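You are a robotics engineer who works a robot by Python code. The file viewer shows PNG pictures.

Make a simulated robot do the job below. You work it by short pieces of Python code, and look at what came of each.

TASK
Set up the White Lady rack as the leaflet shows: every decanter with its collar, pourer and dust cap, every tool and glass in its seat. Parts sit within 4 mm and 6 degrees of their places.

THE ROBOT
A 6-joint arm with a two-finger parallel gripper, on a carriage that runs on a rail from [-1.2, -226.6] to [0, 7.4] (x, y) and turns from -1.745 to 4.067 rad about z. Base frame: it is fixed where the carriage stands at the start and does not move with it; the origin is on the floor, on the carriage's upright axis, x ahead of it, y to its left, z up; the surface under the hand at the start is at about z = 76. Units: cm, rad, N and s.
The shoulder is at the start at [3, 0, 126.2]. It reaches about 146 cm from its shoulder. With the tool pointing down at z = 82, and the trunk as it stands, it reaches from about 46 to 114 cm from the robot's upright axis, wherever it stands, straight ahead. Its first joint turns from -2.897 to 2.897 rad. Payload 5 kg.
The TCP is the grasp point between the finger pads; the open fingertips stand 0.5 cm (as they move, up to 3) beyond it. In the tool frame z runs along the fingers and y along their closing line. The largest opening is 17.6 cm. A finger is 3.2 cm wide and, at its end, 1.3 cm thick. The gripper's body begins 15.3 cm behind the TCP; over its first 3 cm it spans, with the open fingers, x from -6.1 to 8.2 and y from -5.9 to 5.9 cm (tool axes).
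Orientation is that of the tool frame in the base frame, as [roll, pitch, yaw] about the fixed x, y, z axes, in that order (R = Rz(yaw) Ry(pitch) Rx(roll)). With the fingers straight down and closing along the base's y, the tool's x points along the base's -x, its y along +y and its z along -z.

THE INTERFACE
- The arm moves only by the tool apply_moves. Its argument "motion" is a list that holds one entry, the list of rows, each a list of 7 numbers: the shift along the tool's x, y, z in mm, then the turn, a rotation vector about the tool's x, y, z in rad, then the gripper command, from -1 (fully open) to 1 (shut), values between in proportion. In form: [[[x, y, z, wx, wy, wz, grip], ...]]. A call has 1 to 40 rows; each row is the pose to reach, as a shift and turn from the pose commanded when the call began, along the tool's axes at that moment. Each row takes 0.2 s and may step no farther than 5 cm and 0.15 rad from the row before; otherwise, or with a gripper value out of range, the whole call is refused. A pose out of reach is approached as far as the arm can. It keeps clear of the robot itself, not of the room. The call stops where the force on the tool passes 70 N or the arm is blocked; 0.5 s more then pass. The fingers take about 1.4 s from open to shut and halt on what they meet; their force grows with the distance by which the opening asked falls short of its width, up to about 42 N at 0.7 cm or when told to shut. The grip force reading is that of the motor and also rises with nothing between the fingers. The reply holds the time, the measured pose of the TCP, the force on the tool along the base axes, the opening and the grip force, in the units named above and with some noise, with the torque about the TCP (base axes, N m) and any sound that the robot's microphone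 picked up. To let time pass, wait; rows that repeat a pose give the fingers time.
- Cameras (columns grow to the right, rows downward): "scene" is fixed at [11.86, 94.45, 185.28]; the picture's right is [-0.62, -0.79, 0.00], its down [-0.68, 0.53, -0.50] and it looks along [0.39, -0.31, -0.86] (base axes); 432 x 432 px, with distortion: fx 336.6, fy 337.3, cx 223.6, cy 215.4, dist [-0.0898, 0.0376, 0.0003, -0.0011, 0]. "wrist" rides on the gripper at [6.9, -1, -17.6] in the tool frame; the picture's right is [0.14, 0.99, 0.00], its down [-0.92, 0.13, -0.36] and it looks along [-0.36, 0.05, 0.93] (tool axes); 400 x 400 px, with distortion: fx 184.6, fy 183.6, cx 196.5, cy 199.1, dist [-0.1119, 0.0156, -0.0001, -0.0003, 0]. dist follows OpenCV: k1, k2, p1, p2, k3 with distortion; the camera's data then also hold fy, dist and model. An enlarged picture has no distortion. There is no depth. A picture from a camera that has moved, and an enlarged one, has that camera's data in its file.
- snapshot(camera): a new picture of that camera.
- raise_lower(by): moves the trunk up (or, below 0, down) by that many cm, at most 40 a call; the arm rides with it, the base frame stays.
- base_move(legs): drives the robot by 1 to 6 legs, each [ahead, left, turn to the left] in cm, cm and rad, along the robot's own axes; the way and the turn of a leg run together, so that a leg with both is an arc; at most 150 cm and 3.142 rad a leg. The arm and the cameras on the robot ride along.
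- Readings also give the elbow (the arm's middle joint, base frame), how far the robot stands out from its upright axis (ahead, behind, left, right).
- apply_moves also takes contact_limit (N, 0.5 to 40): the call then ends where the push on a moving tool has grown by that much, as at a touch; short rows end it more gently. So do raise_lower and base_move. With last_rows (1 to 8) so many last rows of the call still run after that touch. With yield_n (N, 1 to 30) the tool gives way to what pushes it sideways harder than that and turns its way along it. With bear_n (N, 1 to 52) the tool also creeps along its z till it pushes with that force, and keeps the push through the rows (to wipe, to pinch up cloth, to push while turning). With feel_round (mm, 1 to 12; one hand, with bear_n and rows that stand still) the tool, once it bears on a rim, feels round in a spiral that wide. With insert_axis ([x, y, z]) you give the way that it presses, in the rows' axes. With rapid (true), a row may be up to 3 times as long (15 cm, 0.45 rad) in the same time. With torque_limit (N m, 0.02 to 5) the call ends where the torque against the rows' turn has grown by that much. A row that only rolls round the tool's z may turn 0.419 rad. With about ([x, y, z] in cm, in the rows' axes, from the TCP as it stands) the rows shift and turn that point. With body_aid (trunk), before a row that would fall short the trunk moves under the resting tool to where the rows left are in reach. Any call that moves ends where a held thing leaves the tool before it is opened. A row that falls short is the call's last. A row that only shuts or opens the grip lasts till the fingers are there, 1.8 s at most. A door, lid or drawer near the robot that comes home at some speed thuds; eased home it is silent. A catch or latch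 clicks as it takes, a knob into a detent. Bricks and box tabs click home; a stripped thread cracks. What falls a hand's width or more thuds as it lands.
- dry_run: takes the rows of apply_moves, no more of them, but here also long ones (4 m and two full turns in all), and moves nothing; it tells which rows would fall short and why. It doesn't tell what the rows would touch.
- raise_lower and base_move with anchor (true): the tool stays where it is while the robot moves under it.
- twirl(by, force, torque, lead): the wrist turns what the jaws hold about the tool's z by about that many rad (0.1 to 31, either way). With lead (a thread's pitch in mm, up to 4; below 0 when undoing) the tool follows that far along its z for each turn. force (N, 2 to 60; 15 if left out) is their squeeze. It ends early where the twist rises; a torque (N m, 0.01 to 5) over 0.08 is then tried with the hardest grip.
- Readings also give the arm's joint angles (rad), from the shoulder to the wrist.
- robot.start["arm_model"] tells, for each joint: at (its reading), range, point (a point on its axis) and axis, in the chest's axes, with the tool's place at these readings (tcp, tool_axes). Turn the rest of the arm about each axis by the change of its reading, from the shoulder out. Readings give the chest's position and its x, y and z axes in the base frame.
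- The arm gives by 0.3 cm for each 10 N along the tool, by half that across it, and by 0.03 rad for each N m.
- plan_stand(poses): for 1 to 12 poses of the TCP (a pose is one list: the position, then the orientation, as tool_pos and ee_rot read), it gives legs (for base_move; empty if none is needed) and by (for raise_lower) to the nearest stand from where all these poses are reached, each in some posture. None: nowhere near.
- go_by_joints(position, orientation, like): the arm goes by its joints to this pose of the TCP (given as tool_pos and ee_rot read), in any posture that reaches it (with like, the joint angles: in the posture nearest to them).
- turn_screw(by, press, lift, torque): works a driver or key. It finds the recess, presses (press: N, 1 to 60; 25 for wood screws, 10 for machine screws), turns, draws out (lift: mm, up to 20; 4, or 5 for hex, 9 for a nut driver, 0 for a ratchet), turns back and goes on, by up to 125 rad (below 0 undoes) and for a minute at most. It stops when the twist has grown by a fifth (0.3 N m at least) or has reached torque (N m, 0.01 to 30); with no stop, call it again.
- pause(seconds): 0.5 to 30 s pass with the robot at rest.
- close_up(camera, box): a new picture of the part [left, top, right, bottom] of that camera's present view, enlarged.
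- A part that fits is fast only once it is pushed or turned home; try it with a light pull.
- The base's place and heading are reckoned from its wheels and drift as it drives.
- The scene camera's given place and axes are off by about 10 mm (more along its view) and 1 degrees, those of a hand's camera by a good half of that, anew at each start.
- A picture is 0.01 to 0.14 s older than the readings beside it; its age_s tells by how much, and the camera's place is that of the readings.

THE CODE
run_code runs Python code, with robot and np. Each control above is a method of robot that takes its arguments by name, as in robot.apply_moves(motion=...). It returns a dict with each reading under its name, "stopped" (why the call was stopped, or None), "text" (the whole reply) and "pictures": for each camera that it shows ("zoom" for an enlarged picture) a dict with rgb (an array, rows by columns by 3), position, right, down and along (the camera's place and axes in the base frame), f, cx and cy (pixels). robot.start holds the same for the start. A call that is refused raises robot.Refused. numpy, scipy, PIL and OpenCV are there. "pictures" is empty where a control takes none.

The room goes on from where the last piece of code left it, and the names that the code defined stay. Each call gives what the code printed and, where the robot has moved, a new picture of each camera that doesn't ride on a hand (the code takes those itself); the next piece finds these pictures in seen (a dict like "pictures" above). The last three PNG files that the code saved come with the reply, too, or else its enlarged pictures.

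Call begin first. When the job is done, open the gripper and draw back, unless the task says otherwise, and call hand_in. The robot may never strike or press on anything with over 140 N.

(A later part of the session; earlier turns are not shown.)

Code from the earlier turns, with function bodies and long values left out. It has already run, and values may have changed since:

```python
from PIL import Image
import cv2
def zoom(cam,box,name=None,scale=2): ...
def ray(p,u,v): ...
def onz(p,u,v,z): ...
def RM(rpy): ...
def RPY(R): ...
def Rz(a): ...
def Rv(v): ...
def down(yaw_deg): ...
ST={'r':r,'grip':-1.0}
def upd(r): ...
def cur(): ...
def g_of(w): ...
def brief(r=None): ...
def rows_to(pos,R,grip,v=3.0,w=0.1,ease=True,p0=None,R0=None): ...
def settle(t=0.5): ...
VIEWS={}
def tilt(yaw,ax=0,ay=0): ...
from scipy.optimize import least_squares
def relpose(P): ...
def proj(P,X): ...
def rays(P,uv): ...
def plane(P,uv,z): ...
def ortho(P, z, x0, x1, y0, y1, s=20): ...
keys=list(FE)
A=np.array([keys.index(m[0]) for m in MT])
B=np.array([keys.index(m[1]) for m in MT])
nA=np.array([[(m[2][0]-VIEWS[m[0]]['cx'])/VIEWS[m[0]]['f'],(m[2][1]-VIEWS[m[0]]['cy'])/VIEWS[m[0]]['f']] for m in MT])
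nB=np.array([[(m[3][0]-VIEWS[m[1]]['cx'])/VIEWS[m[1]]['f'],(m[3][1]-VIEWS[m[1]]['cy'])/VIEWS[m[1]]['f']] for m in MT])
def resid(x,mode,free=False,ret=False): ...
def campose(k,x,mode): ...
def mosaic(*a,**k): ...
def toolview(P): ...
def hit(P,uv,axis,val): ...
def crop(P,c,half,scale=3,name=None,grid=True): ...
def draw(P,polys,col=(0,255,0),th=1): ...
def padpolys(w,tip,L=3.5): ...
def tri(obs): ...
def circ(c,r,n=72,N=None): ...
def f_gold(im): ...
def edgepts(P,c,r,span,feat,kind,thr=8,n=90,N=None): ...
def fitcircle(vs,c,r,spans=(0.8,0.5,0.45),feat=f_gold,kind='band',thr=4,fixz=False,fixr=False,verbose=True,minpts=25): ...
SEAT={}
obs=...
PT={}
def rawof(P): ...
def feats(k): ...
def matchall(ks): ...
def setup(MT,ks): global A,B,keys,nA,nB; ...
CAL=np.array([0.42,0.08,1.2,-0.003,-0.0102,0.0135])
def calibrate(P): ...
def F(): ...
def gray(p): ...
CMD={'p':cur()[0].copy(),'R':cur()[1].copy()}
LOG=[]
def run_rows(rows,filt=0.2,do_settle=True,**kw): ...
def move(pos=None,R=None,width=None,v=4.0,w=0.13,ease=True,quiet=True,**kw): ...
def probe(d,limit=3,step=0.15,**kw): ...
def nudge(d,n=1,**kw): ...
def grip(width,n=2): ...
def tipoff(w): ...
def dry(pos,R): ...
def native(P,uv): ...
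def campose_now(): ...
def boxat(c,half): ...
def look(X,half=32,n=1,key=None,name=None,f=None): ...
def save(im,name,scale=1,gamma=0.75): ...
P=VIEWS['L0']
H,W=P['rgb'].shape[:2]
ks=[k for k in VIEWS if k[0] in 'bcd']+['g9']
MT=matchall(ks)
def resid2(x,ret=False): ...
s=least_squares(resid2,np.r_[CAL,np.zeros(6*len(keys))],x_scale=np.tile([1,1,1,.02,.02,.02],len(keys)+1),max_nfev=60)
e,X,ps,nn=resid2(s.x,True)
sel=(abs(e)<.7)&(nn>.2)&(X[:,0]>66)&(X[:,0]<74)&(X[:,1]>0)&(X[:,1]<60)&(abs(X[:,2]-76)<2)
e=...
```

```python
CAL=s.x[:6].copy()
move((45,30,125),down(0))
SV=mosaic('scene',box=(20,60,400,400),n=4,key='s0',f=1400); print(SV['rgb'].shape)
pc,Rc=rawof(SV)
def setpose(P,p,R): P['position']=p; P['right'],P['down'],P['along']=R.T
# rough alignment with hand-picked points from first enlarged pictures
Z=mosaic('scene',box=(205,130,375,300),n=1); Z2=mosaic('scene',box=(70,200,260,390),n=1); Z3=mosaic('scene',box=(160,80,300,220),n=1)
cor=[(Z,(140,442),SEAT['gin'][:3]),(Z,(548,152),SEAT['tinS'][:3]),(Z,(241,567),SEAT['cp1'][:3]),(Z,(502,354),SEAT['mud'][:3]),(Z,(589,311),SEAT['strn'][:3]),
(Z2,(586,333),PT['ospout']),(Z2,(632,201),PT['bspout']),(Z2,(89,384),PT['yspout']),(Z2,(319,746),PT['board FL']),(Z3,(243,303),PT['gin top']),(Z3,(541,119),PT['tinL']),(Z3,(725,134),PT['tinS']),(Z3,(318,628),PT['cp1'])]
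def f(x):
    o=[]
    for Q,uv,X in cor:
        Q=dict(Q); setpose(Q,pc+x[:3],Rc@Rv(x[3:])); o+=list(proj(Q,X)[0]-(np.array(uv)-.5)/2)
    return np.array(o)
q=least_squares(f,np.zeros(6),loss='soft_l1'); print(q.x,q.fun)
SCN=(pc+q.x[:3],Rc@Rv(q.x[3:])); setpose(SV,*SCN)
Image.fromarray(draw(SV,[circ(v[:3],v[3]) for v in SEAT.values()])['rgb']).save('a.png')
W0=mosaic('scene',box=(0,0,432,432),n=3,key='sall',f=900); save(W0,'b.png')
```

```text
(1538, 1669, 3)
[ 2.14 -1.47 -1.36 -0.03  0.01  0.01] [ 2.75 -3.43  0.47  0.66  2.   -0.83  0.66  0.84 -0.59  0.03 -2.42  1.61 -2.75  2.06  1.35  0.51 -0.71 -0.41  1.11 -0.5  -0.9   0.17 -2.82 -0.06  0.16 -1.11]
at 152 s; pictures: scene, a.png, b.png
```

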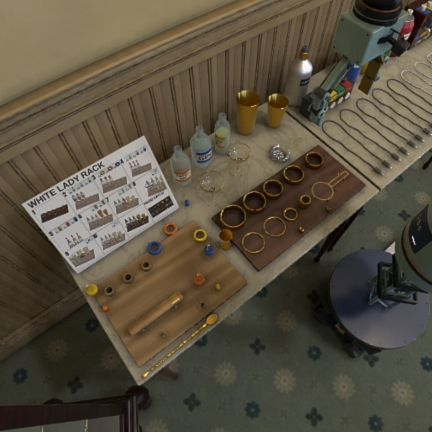

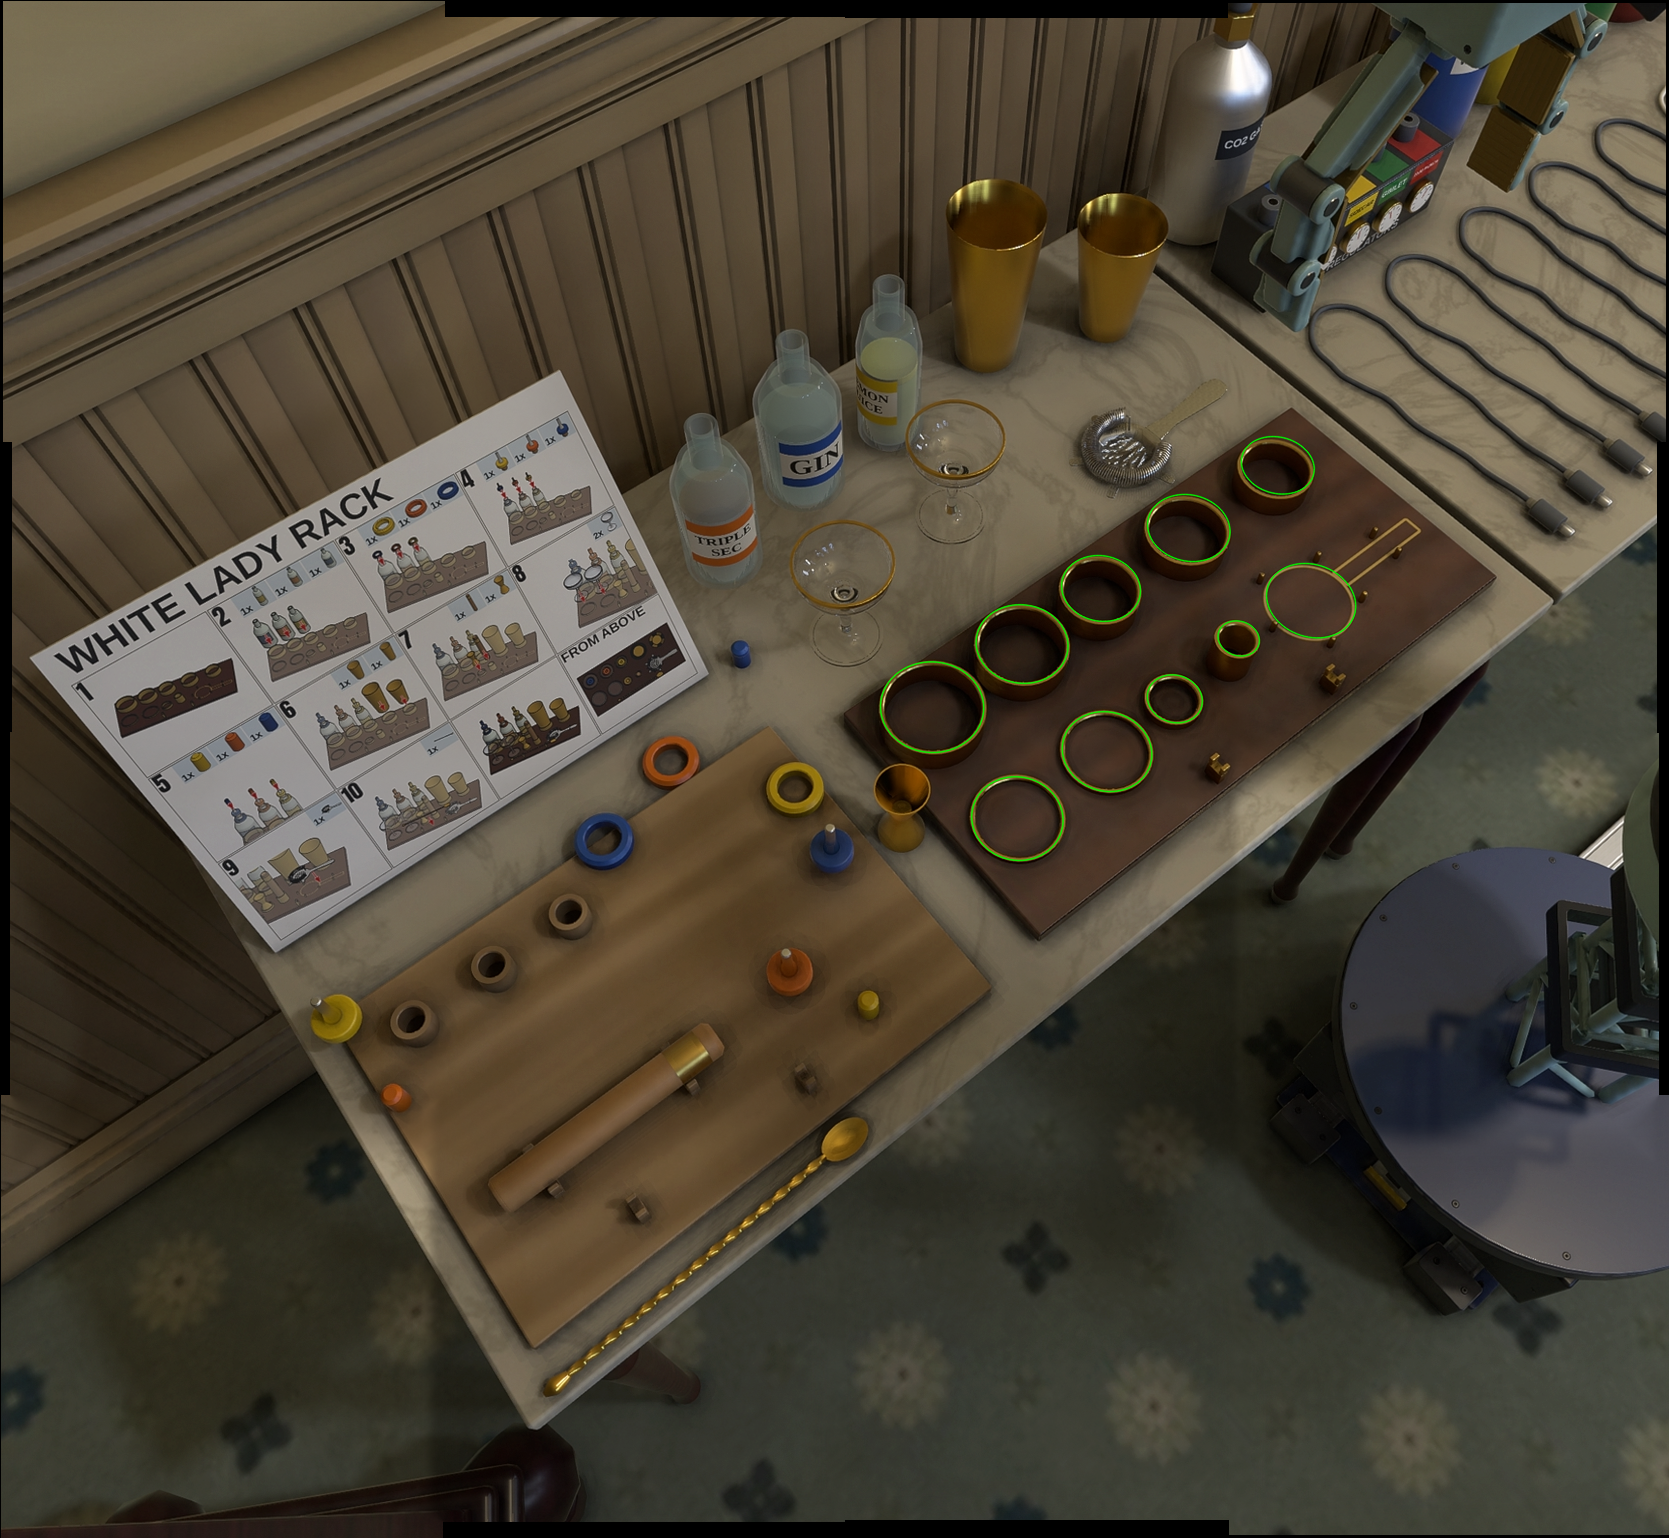

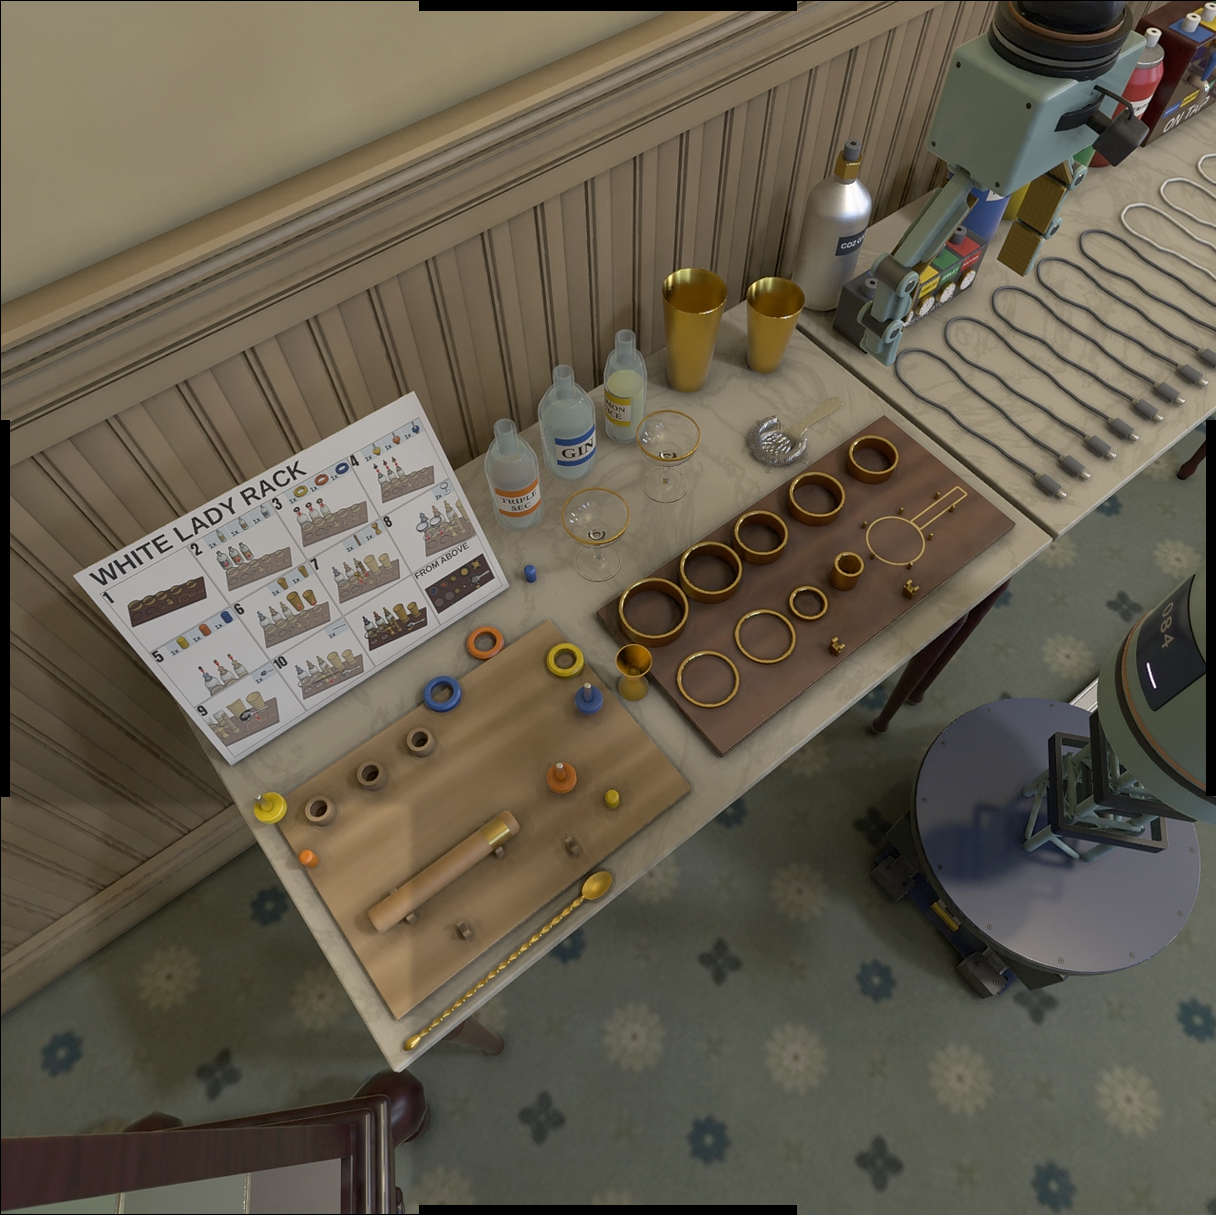

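```python
cor=[((786,953),PT['ospout']),((830,829),PT['bspout']),((316,1002),PT['yspout']),((537,1345),PT['board FL']),((989,987),PT['board FR']),((772,727),PT['board BR']),((792,343),PT['gin top']),((996,215),PT['tinL']),((1122,225),PT['tinS']),((843,565),PT['cp1']),((955,440),PT['cp2']),((701,428),PT['tsec top']),((888,288),PT['lemon top']),((902,788),PT['jig'])]
for it in range(2):
    ed={k:edgepts(SV,v[:3],v[3],0.6,f_gold,'band',4) for k,v in SEAT.items()}
    def f(x):
        Q=dict(SV); setpose(Q,pc+x[:3],Rc@Rv(x[3:])); o=[]
        for uv,X in cor: o+=list(proj(Q,X)[0]-np.array(uv))
        for k,e in ed.items():
            if len(e): o+=list((np.linalg.norm(plane(Q,e[:,:2],SEAT[k][2])[:,:2]-SEAT[k][:2],axis=1)-SEAT[k][3])*3)
        return np.array(o)
    q=least_squares(f,q.x,loss='soft_l1',f_scale=.5); SCN=(pc+q.x[:3],Rc@Rv(q.x[3:])); setpose(SV,*SCN)
print(q.x,q.fun[:28],np.median(abs(q.fun[28:])))
setpose(W0,*SCN)
print('wall foot',plane(W0,[(5,1013),(245,850)],0))
print('leaf top',tri([(SV,(558,371)),('b0',(1058,1083))]))
print('rail at wall x=100',hit(W0,[(300,188),(300,200),(300,290)],0,100))
print('mirror foot',plane(W0,[(400,1110)],3))
```

```text
[ 0.74 -0.62 -1.04 -0.02  0.    0.01] [ 0.55  0.08 -0.12 -0.75  2.59 -1.88 -2.88  0.08  1.21 -0.84 -2.87 -0.54 -0.77 -0.85  0.2   0.46  0.1   0.59 -0.5   2.39  1.39  1.65 -0.63 -1.22  0.16 -1.85
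  0.25  1.76] 0.05557308116764137
wall foot [[ 98.34 175.22   0.  ]
 [ 97.84 126.02   0.  ]]
leaf top (array([ 87.75,  66.96, 102.47]), [0.019, 0.019])
rail at wall x=100 [[100.    67.96 123.43]
 [100.    68.4  122.2 ]
 [100.    71.99 112.21]]
mirror foot [[ 37.96 125.31   3.  ]]
at 152 s; pictures: none, as the robot has not moved
```

```python
move((68,35,118),tilt(0,0,-35)); brief()
P=mosaic(box=(60,100,340,380),n=2,key='w0',f=450); save(P,'a.png')
save(crop(SV,(600,120),(200,110),2),'b.png',gamma=1)
```

```text
t 154.8 pos [ 68.06  34.95 117.97] rpy [179.9  34.9 179.8] F [0.2, -0.8, 0.4] meanF [0.1, -0.48, 0.5] Tq [-0.01, -0.01, -0.02] w 17.56 gf 0.0 stop None snd {}
at 155 s; pictures: scene, a.png, b.png
```

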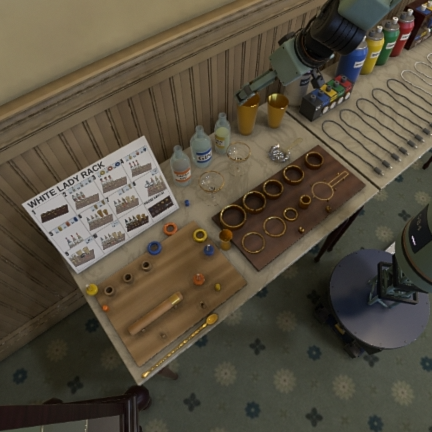

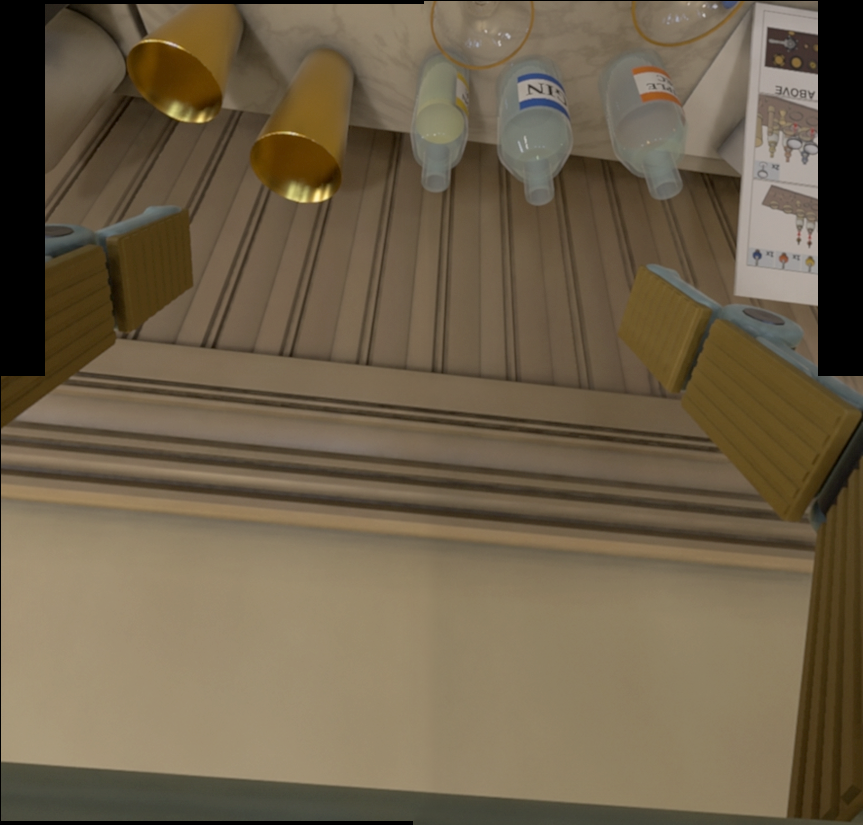

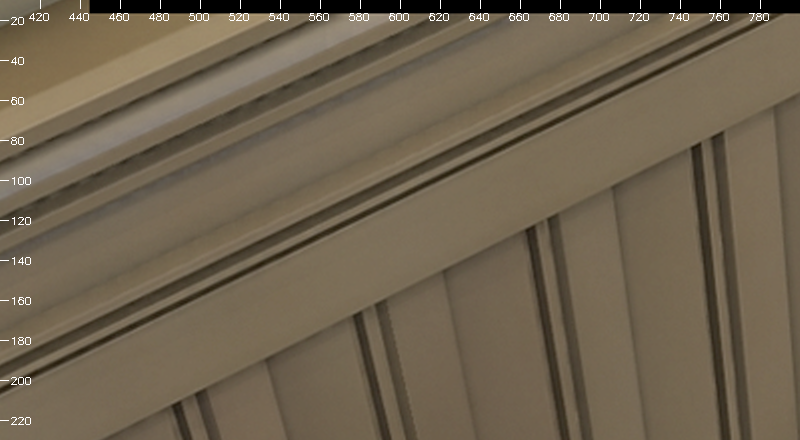

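```python
def line_xz(o1,o2):
    M=[];b=[]
    for P,uv in(o1,o2):
        d=rays(P,uv)[0]; n=np.array([d[2],-d[0]]); M.append(n); b.append(n@P['position'][[0,2]])
    return np.linalg.solve(M,b)
print(line_xz((P,(430,372)),(SV,(660,127))),line_xz((P,(430,530)),(SV,(450,55))))
def unwrap(P,c,r,z0,z1,a0=-120,a1=120,sa=3,sz=30):
    # angle 0 = facing -x ; positive = toward +y
    a=np.radians(np.arange(a1*sa,a0*sa,-1)/sa); z=z1-np.arange(int((z1-z0)*sz))/sz
    Aa,Zz=np.meshgrid(a,z); X=np.stack([c[0]-r*np.cos(Aa),c[1]+r*np.sin(Aa),Zz],-1)
    uv=proj(P,X.reshape(-1,3)).astype(np.float32).reshape(Aa.shape+(2,))
    im=cv2.remap(P['rgb'],uv[...,0],uv[...,1],cv2.INTER_CUBIC)
    for t in range(a0,a1+1,20):
        x=int((a1-t)*sa); cv2.line(im,(x,0),(x,10),(255,255,255),1); cv2.putText(im,str(t),(x-12,22),0,0.4,(255,255,255),1)
    return im
BR={'gin':3.85,'tsec':3.45,'lemon':2.95}
for nm,k in zip('abc',BR):
    c=PT[k+' top']
    save(np.vstack([unwrap(VIEWS[v],c,BR[k],78,88,sz=22) for v in('s0','b0','b2','c0')]),nm+'.png')
```

```text
[ 98.15 109.51] [ 95.81 124.36]
at 155 s; pictures: a.png, b.png, c.png
```

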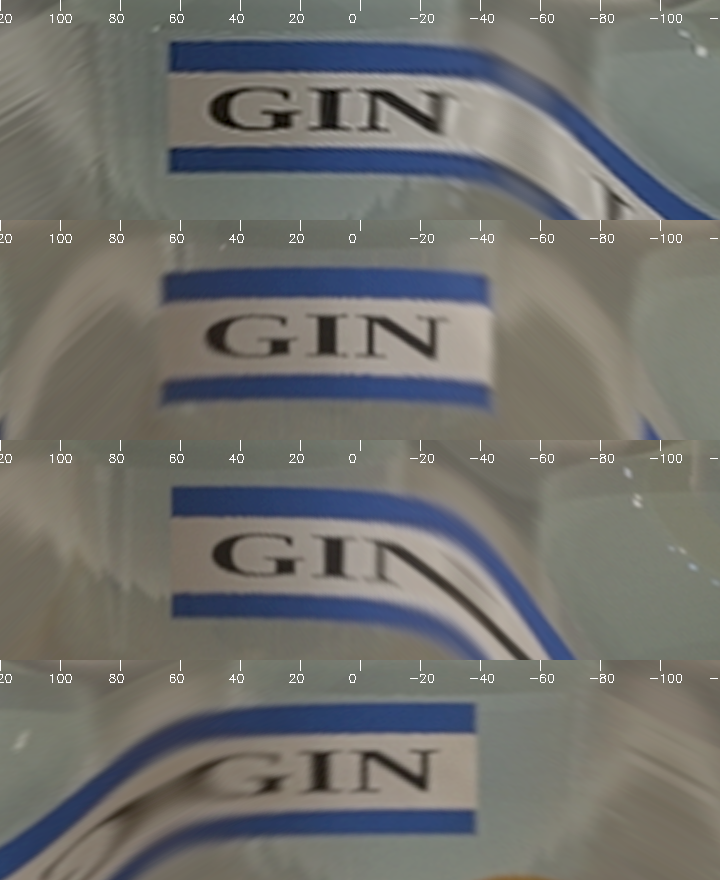

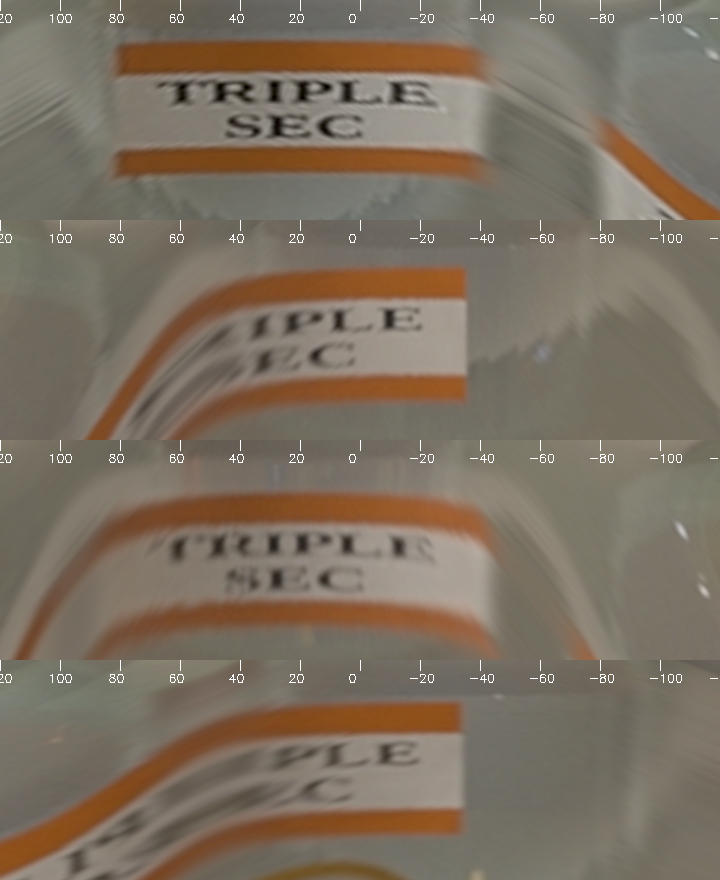

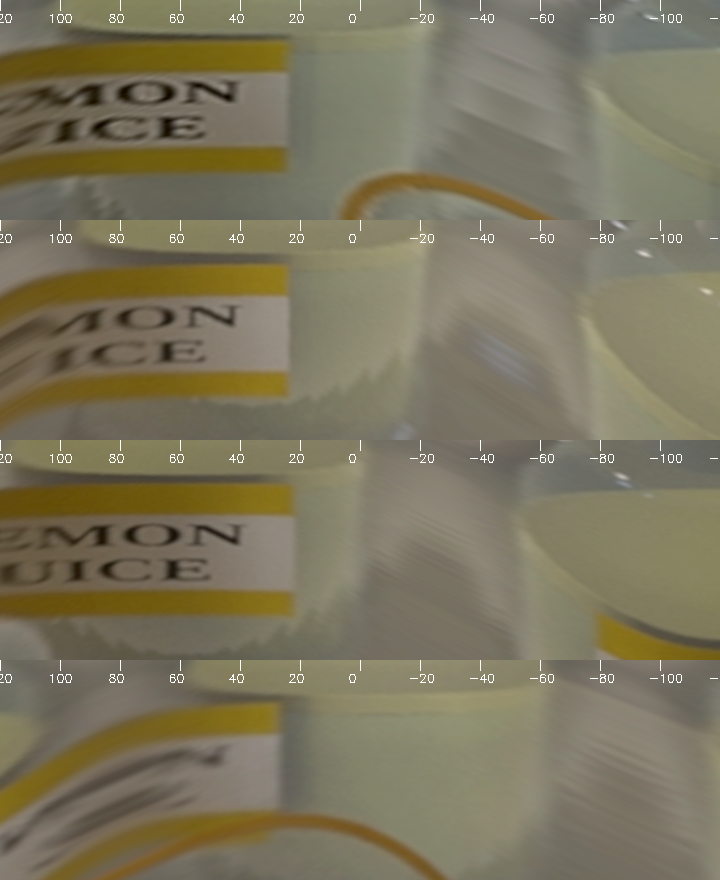

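```python
TZ,BZ,RZ=76.1,77.05,77.72
def hover_shot(X,key=None,half=45,n=2,f=1600): return look(X,half=half,n=n,key=key,f=f)
def axis_poly(P,z0=-3,z1=3): return [P['tp']+P['tR']@np.array([0,0,z]) for z in(z0,z1)]
move((70,47,112),down(-12),width=6.0)
g=PT['gin top']
move((g[0],g[1],101),down(-12),v=3); brief()
P=hover_shot(g,'h')
save(draw(P,[circ(g,1.2),circ(g,0.85),circ(g-[0,0,4.3],1.2),circ((g[0],g[1],TZ),3.85),circ((g[0],g[1],88),3.85)]),'a.png')
```

```text
t 160.7 pos [ 84.94  47.35 100.97] rpy [180.   -0.2 167.9] F [0.8, -0.4, 1.0] meanF [-0.08, -0.07, 0.04] Tq [0.03, -0.03, 0.01] w 5.95 gf 0.1 stop None snd {}
at 161 s; pictures: scene, a.png
```

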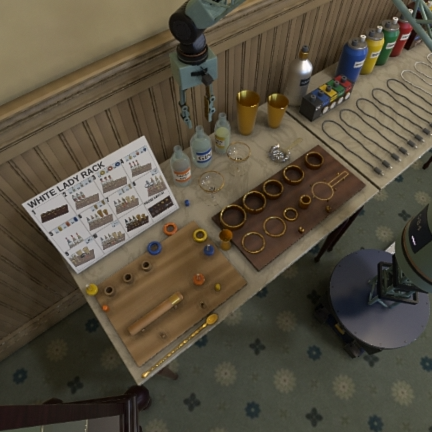

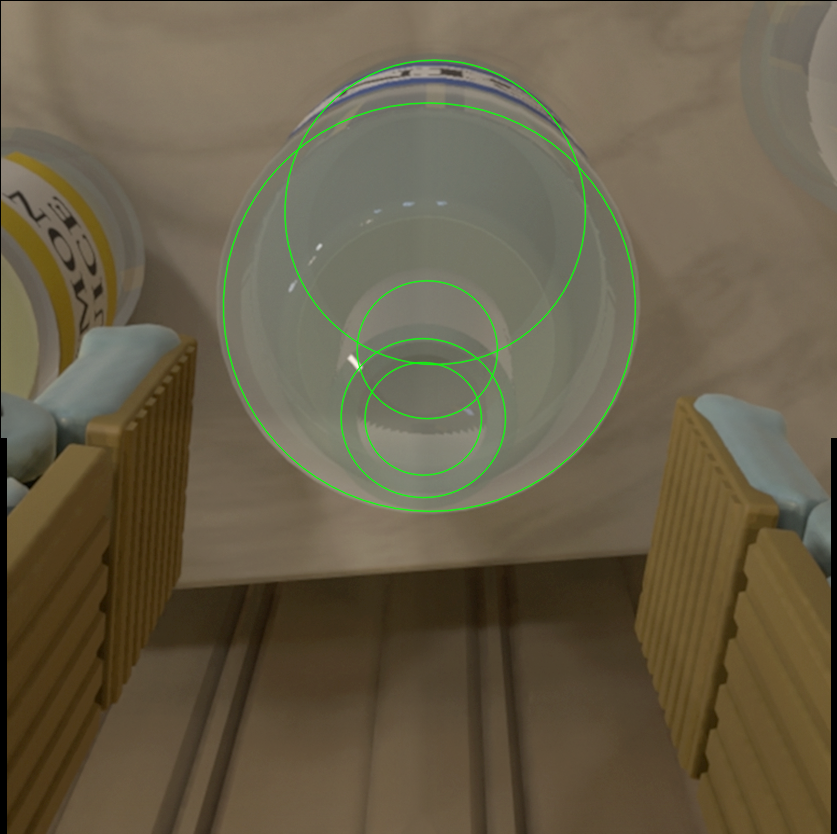

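```python
def enh(im,clip=4):
    lab=cv2.cvtColor(im,cv2.COLOR_RGB2LAB); lab[...,0]=cv2.createCLAHE(clip,(3,3)).apply(lab[...,0]); return cv2.cvtColor(lab,cv2.COLOR_LAB2RGB)
def sideview(P,c,z0,z1,hw=5,s=50,grid=True):
    # project onto vertical plane through c facing the camera
    d=np.array(c[:2])-P['position'][:2]; d/=np.linalg.norm(d); e=np.array([d[1],-d[0]])
    u=(np.arange(int(2*hw*s))/s-hw); z=z1-np.arange(int((z1-z0)*s))/s
    U,Zz=np.meshgrid(u,z); X=np.stack([c[0]+e[0]*U,c[1]+e[1]*U,Zz],-1)
    uv=proj(P,X.reshape(-1,3)).astype(np.float32).reshape(U.shape+(2,))
    im=enh(cv2.remap(P['rgb'],uv[...,0],uv[...,1],cv2.INTER_CUBIC),2)
    if grid:
        for t in range(int(np.ceil(z0)),int(z1)+1):
            y=int((z1-t)*s); cv2.line(im,(0,y),(10,y),(255,255,255),1); cv2.putText(im,str(t),(12,y+4),0,0.4,(255,255,255),1)
        for t in range(-int(hw),int(hw)+1):
            x=int((t+hw)*s); cv2.line(im,(x,0),(x,10),(255,255,255),1); cv2.putText(im,str(t),(x-4,22),0,0.4,(255,255,255),1)
    return im
def prof(c,L): return [circ((c[0],c[1],z),r) for z,r in L]
save(np.hstack([sideview(VIEWS[v],PT[k+' top'],84,98,4.5,45) for v,k in(('c0','gin'),('c0','tsec'),('b2','lemon'))]),'a.png',gamma=1)
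ims=[]
for k in BR:
    c=PT[k+' top']; Q=dict(SV); 
    ims.append(sideview(draw(Q,prof(c,[(95.07,1.2),(90.6,1.2),(90.6,2.1),(87.6,BR[k]),(TZ,BR[k])])),c,70,99,5,35))
save(np.hstack(ims),'b.png',gamma=1)
save(enh(P['rgb'][200:560,250:610],6),'c.png',2,1)
```

```text
at 161 s; pictures: a.png, b.png, c.png
```

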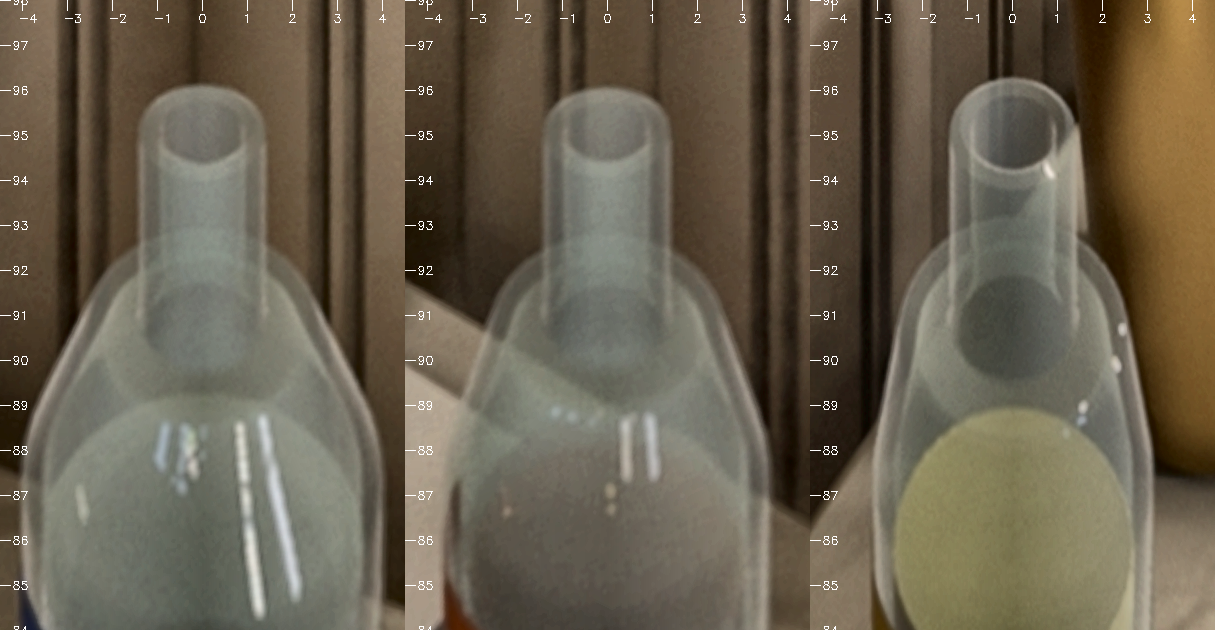

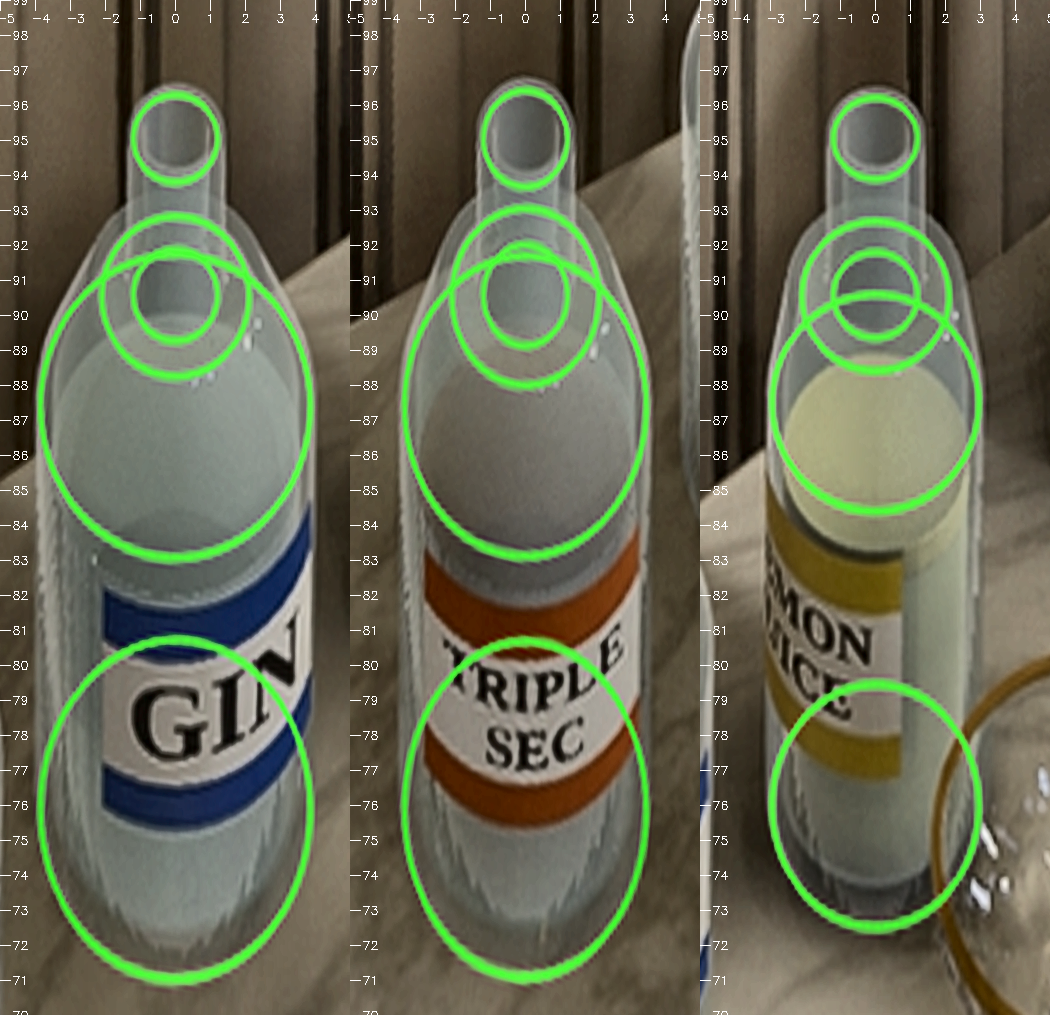

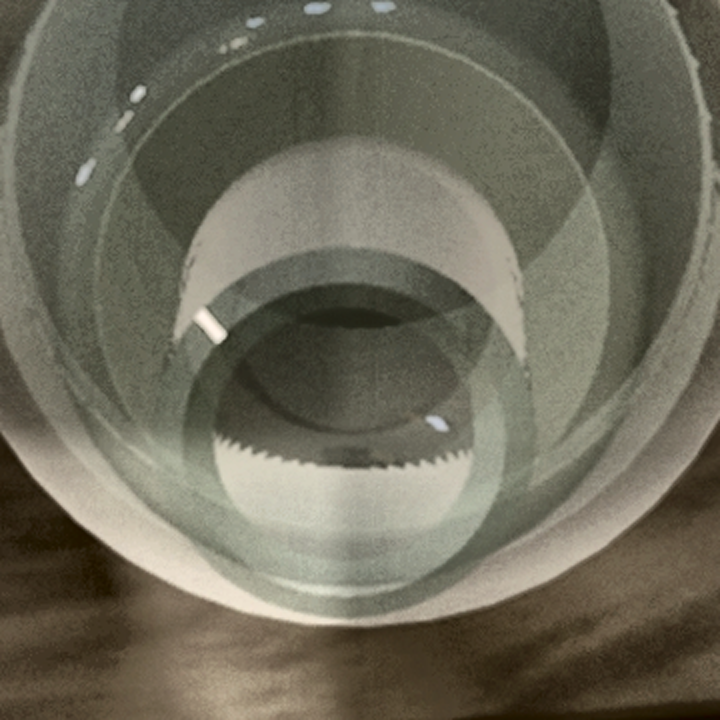

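```python
BR={'gin':4.0,'tsec':3.6,'lemon':3.1}
move((g[0],g[1],94.6),down(-12),v=1.5,contact_limit=6); brief()
P0=hover_shot(g,'h0')
grip(3.4); grip(0); brief()
P1=hover_shot(g,'h1')
save(np.hstack([enh(draw(Q,[circ(g,1.4),circ((g[0],g[1],TZ),4.0),circ((g[0],g[1],87.3),4.0)])['rgb'])[:800,:800] for Q in(P0,P1)]),'a.png',gamma=1)
```

```text
t 164.2 pos [85.03 47.19 94.65] rpy [180.   -0.2 167.9] F [0.1, 0.0, -0.3] meanF [0.01, 0.02, 0.02] Tq [0.01, 0.0, -0.01] w 5.95 gf 0.1 stop None snd {}
t 167.2 pos [85.04 47.21 94.64] rpy [180.   -0.2 167.9] F [0.0, 0.6, 0.4] meanF [0.36, 0.57, 0.08] Tq [-0.04, 0.0, -0.02] w 2.81 gf 41.2 stop None snd {}
at 167 s; pictures: scene, a.png
```

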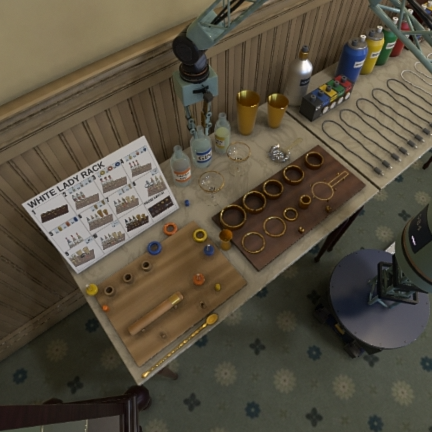

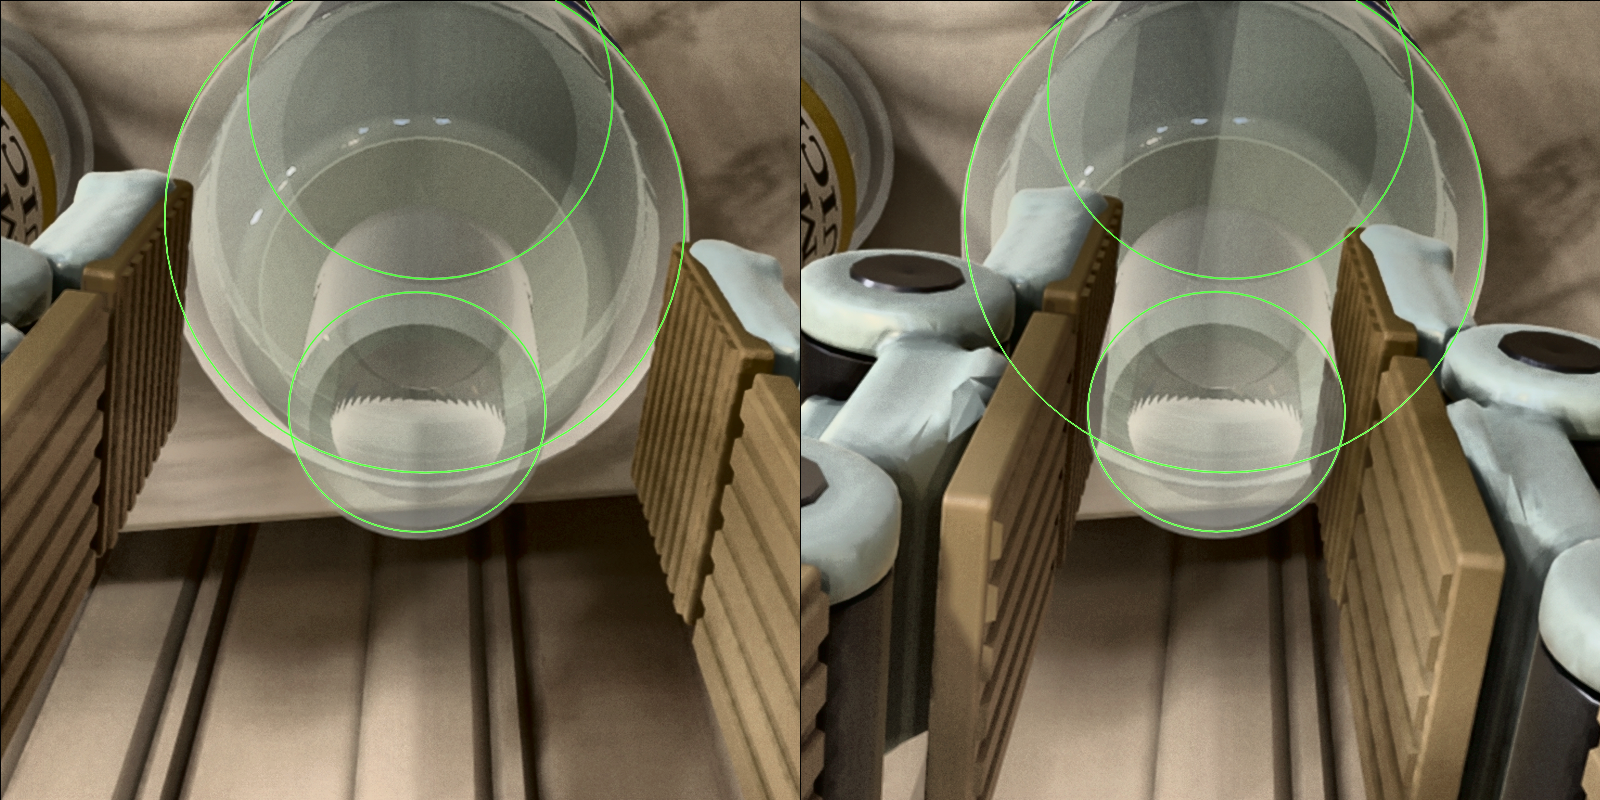

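```python
def camR(P): return np.array([P['right'],P['down'],P['along']]).T
def tocam(P,X): return (np.array(X,float)-P['position'])@camR(P)
def fromcam(P,Xc): return np.array(Xc)@camR(P).T+P['position']
HELD=tocam(P1,[(g[0],g[1],TZ),g])
move(CMD['p']+[0,0,1.5],v=0.5); brief()
move(CMD['p']+[0,0,13],v=2); brief()
s_=SEAT['gin']
move((s_[0]+0.15,s_[1],CMD['p'][2]),down(-0.4),v=2.5,w=0.06)
move((s_[0]+0.15,s_[1],94.6+(80.46-TZ)+1.2),v=1.5,contact_limit=5); brief()
def seatcheck(k,r,name='a.png',half=60,zs=(0,11.2)):
    s_=SEAT[k]; P=look(s_[:3]+[0,0,3],half=half,n=2,f=1300,key='h')
    Hh=fromcam(P,HELD); ax=(Hh[1]-Hh[0])/np.linalg.norm(Hh[1]-Hh[0])
    x=fitcircle([P],s_[:3],s_[3],spans=(.6,.45),fixz=True,fixr=True,minpts=10)
    print('held bottom',Hh[0],'axis',ax,'seat',x[:2],'corr',x[:2]-Hh[0][:2])
    Q=draw(P,[circ(Hh[0]+ax*z,r,N=ax) for z in zs]+[circ(Hh[1],1.4,N=ax)]); Q=draw(Q,[circ(x[:3],x[3])],(255,0,0))
    save(Q,name); return P,x[:2]-Hh[0][:2]
P,c=seatcheck('gin',4.0)
```

```text
t 169.2 pos [84.9  47.31 96.2 ] rpy [180.   -0.2 167.9] F [-0.5, 0.0, -5.9] meanF [-0.02, 0.43, -5.52] Tq [-0.05, -0.05, 0.04] w 2.81 gf 41.2 stop None snd {}
t 171.9 pos [ 84.87  47.28 109.08] rpy [180.   -0.2 167.9] F [0.4, -0.1, -5.8] meanF [-0.11, -0.05, -5.55] Tq [0.06, -0.01, -0.01] w 2.81 gf 41.8 stop None snd {}
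t 181.0 pos [ 56.02  55.1  100.03] rpy [-179.9   -0.1  179.6] F [-0.3, -0.4, -6.0] meanF [0.05, -0.14, -5.76] Tq [0.02, -0.04, 0.01] w 2.81 gf 41.4 stop None snd {}
[55.8  55.14 80.46  4.34] med res 0.021 band 0.4 [[0.07, 0.0, 0.05]]
held bottom [55.86 55.02 81.49] axis [-0.  0.  1.] seat [55.8  55.14] corr [-0.06  0.12]
at 181 s; pictures: scene, a.png
```

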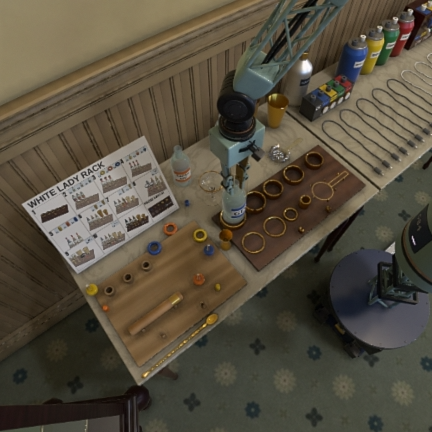

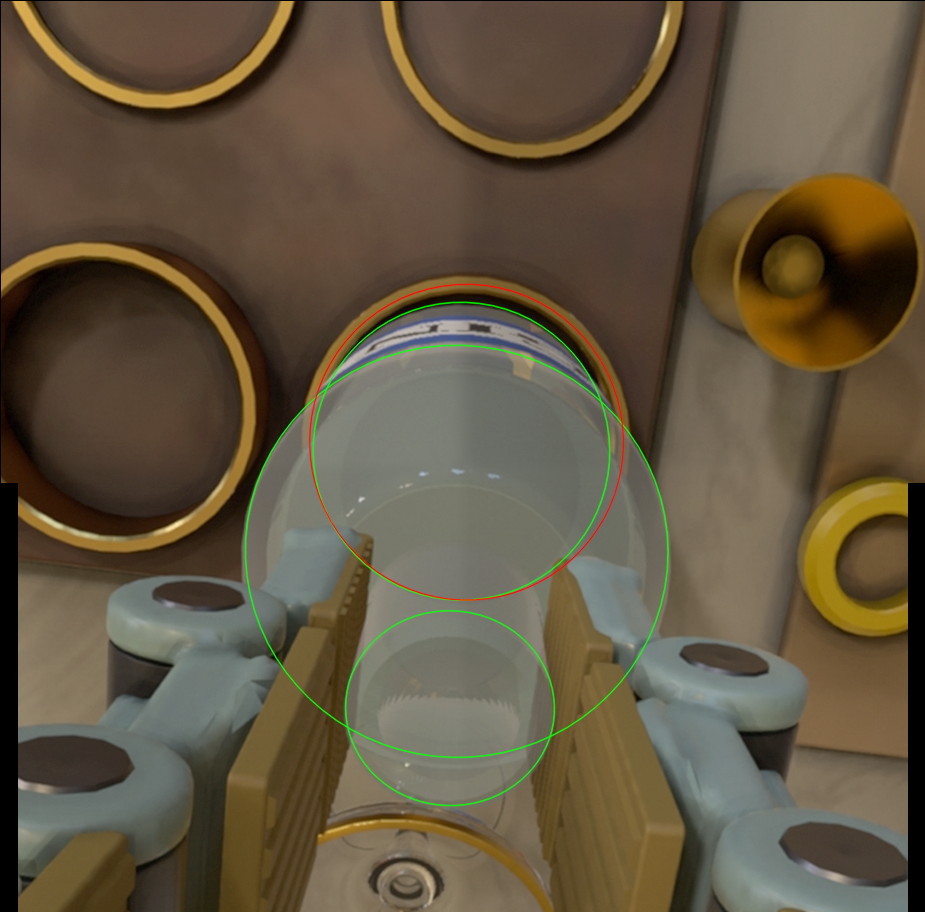

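```python
nudge((-0.05,0.15,0))
r=probe((0,0,-4.3),3,0.15); print(r['stopped']); brief()
P,c=seatcheck('gin',4.0)
```

```text
stopped in row 28: the force on the tool changed by as much as was asked; the commanded pose now lies on the row's line, as far along as the tool got
t 188.6 pos [55.93 55.17 96.27] rpy [-179.9    0.1  179.7] F [-1.1, -0.3, -5.0] meanF [0.06, -0.27, -5.42] Tq [-0.01, -0.02, 0.02] w 2.81 gf 41.3 stop None snd {}
[55.84 54.96 80.46  4.34] med res 0.026 band 0.44 [[0.17, 0.03, 0.09]]
held bottom [55.76 55.08 77.72] axis [-0.  0.  1.] seat [55.84 54.96] corr [ 0.08 -0.12]
at 189 s; pictures: scene, a.png
```

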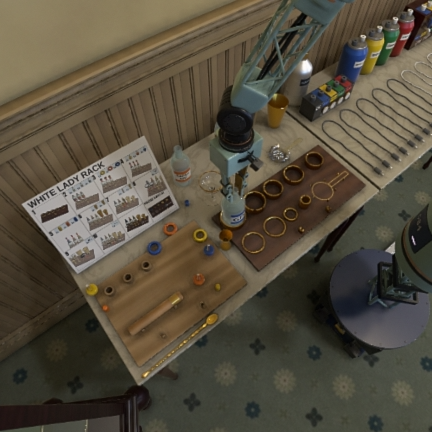

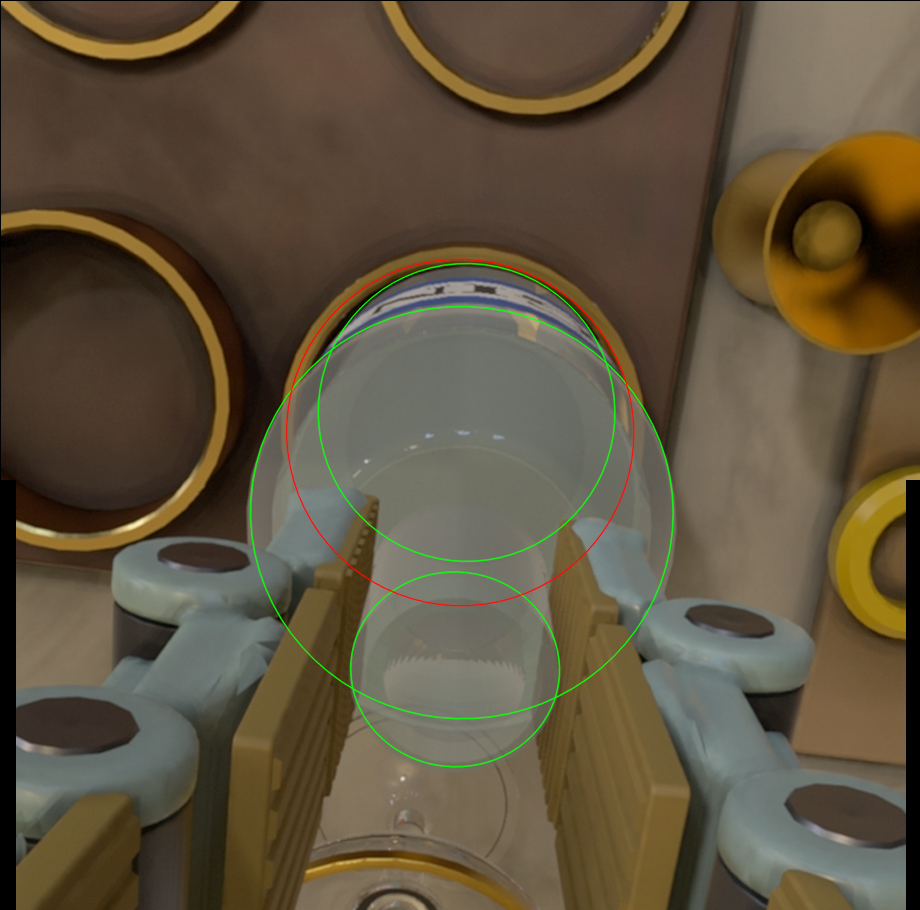

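```python
def unload(target=-0.8,maxn=8,st=0.05):
    for i in range(maxn):
        if F()[2]>target: break
        nudge((0,0,-st))
    print('unloaded',F(),cur()[0])
def open_slow(w0,w1,n=5):
    rows=[[0,0,0,0,0,0,g_of(w)] for w in np.linspace(w0,w1,n)]; ST['grip']=g_of(w1); run_rows(rows)
unload()
open_slow(2.6,5.5); brief()
move(CMD['p']+[0,0,8],v=2)
g=PT['tsec top']
move((g[0],g[1],104),down(-22)); move((g[0],g[1],101),v=2)
def bottle_view(k,g,name='a.png'):
    P=look(np.array(g)-[0,0,2.5],half=50,n=2,f=1500,key='h')
    Q=dict(P); Q['rgb']=enh(P['rgb'])
    save(draw(Q,[circ(g,1.4),circ((g[0],g[1],g[2]-19),BR[k]),circ((g[0],g[1],g[2]-7.7),BR[k])]),name,gamma=1); return P
P=bottle_view('tsec',g); brief()
```

```text
unloaded [-0.04 -0.9  -0.37] [55.99 55.04 96.23]
t 195.1 pos [56.   55.08 96.26] rpy [-179.8   -0.1  179.6] F [-0.3, 0.4, -0.4] meanF [0.13, 0.39, 0.18] Tq [-0.02, 0.0, -0.04] w 5.5 gf 0.1 stop None snd {}
t 201.6 pos [ 82.    58.64 100.88] rpy [179.8  -0.1 158.2] F [-0.8, 0.5, 0.8] meanF [0.16, 0.1, 0.08] Tq [0.0, -0.01, -0.02] w 5.5 gf 0.0 stop None snd {}
at 202 s; pictures: scene, a.png
```

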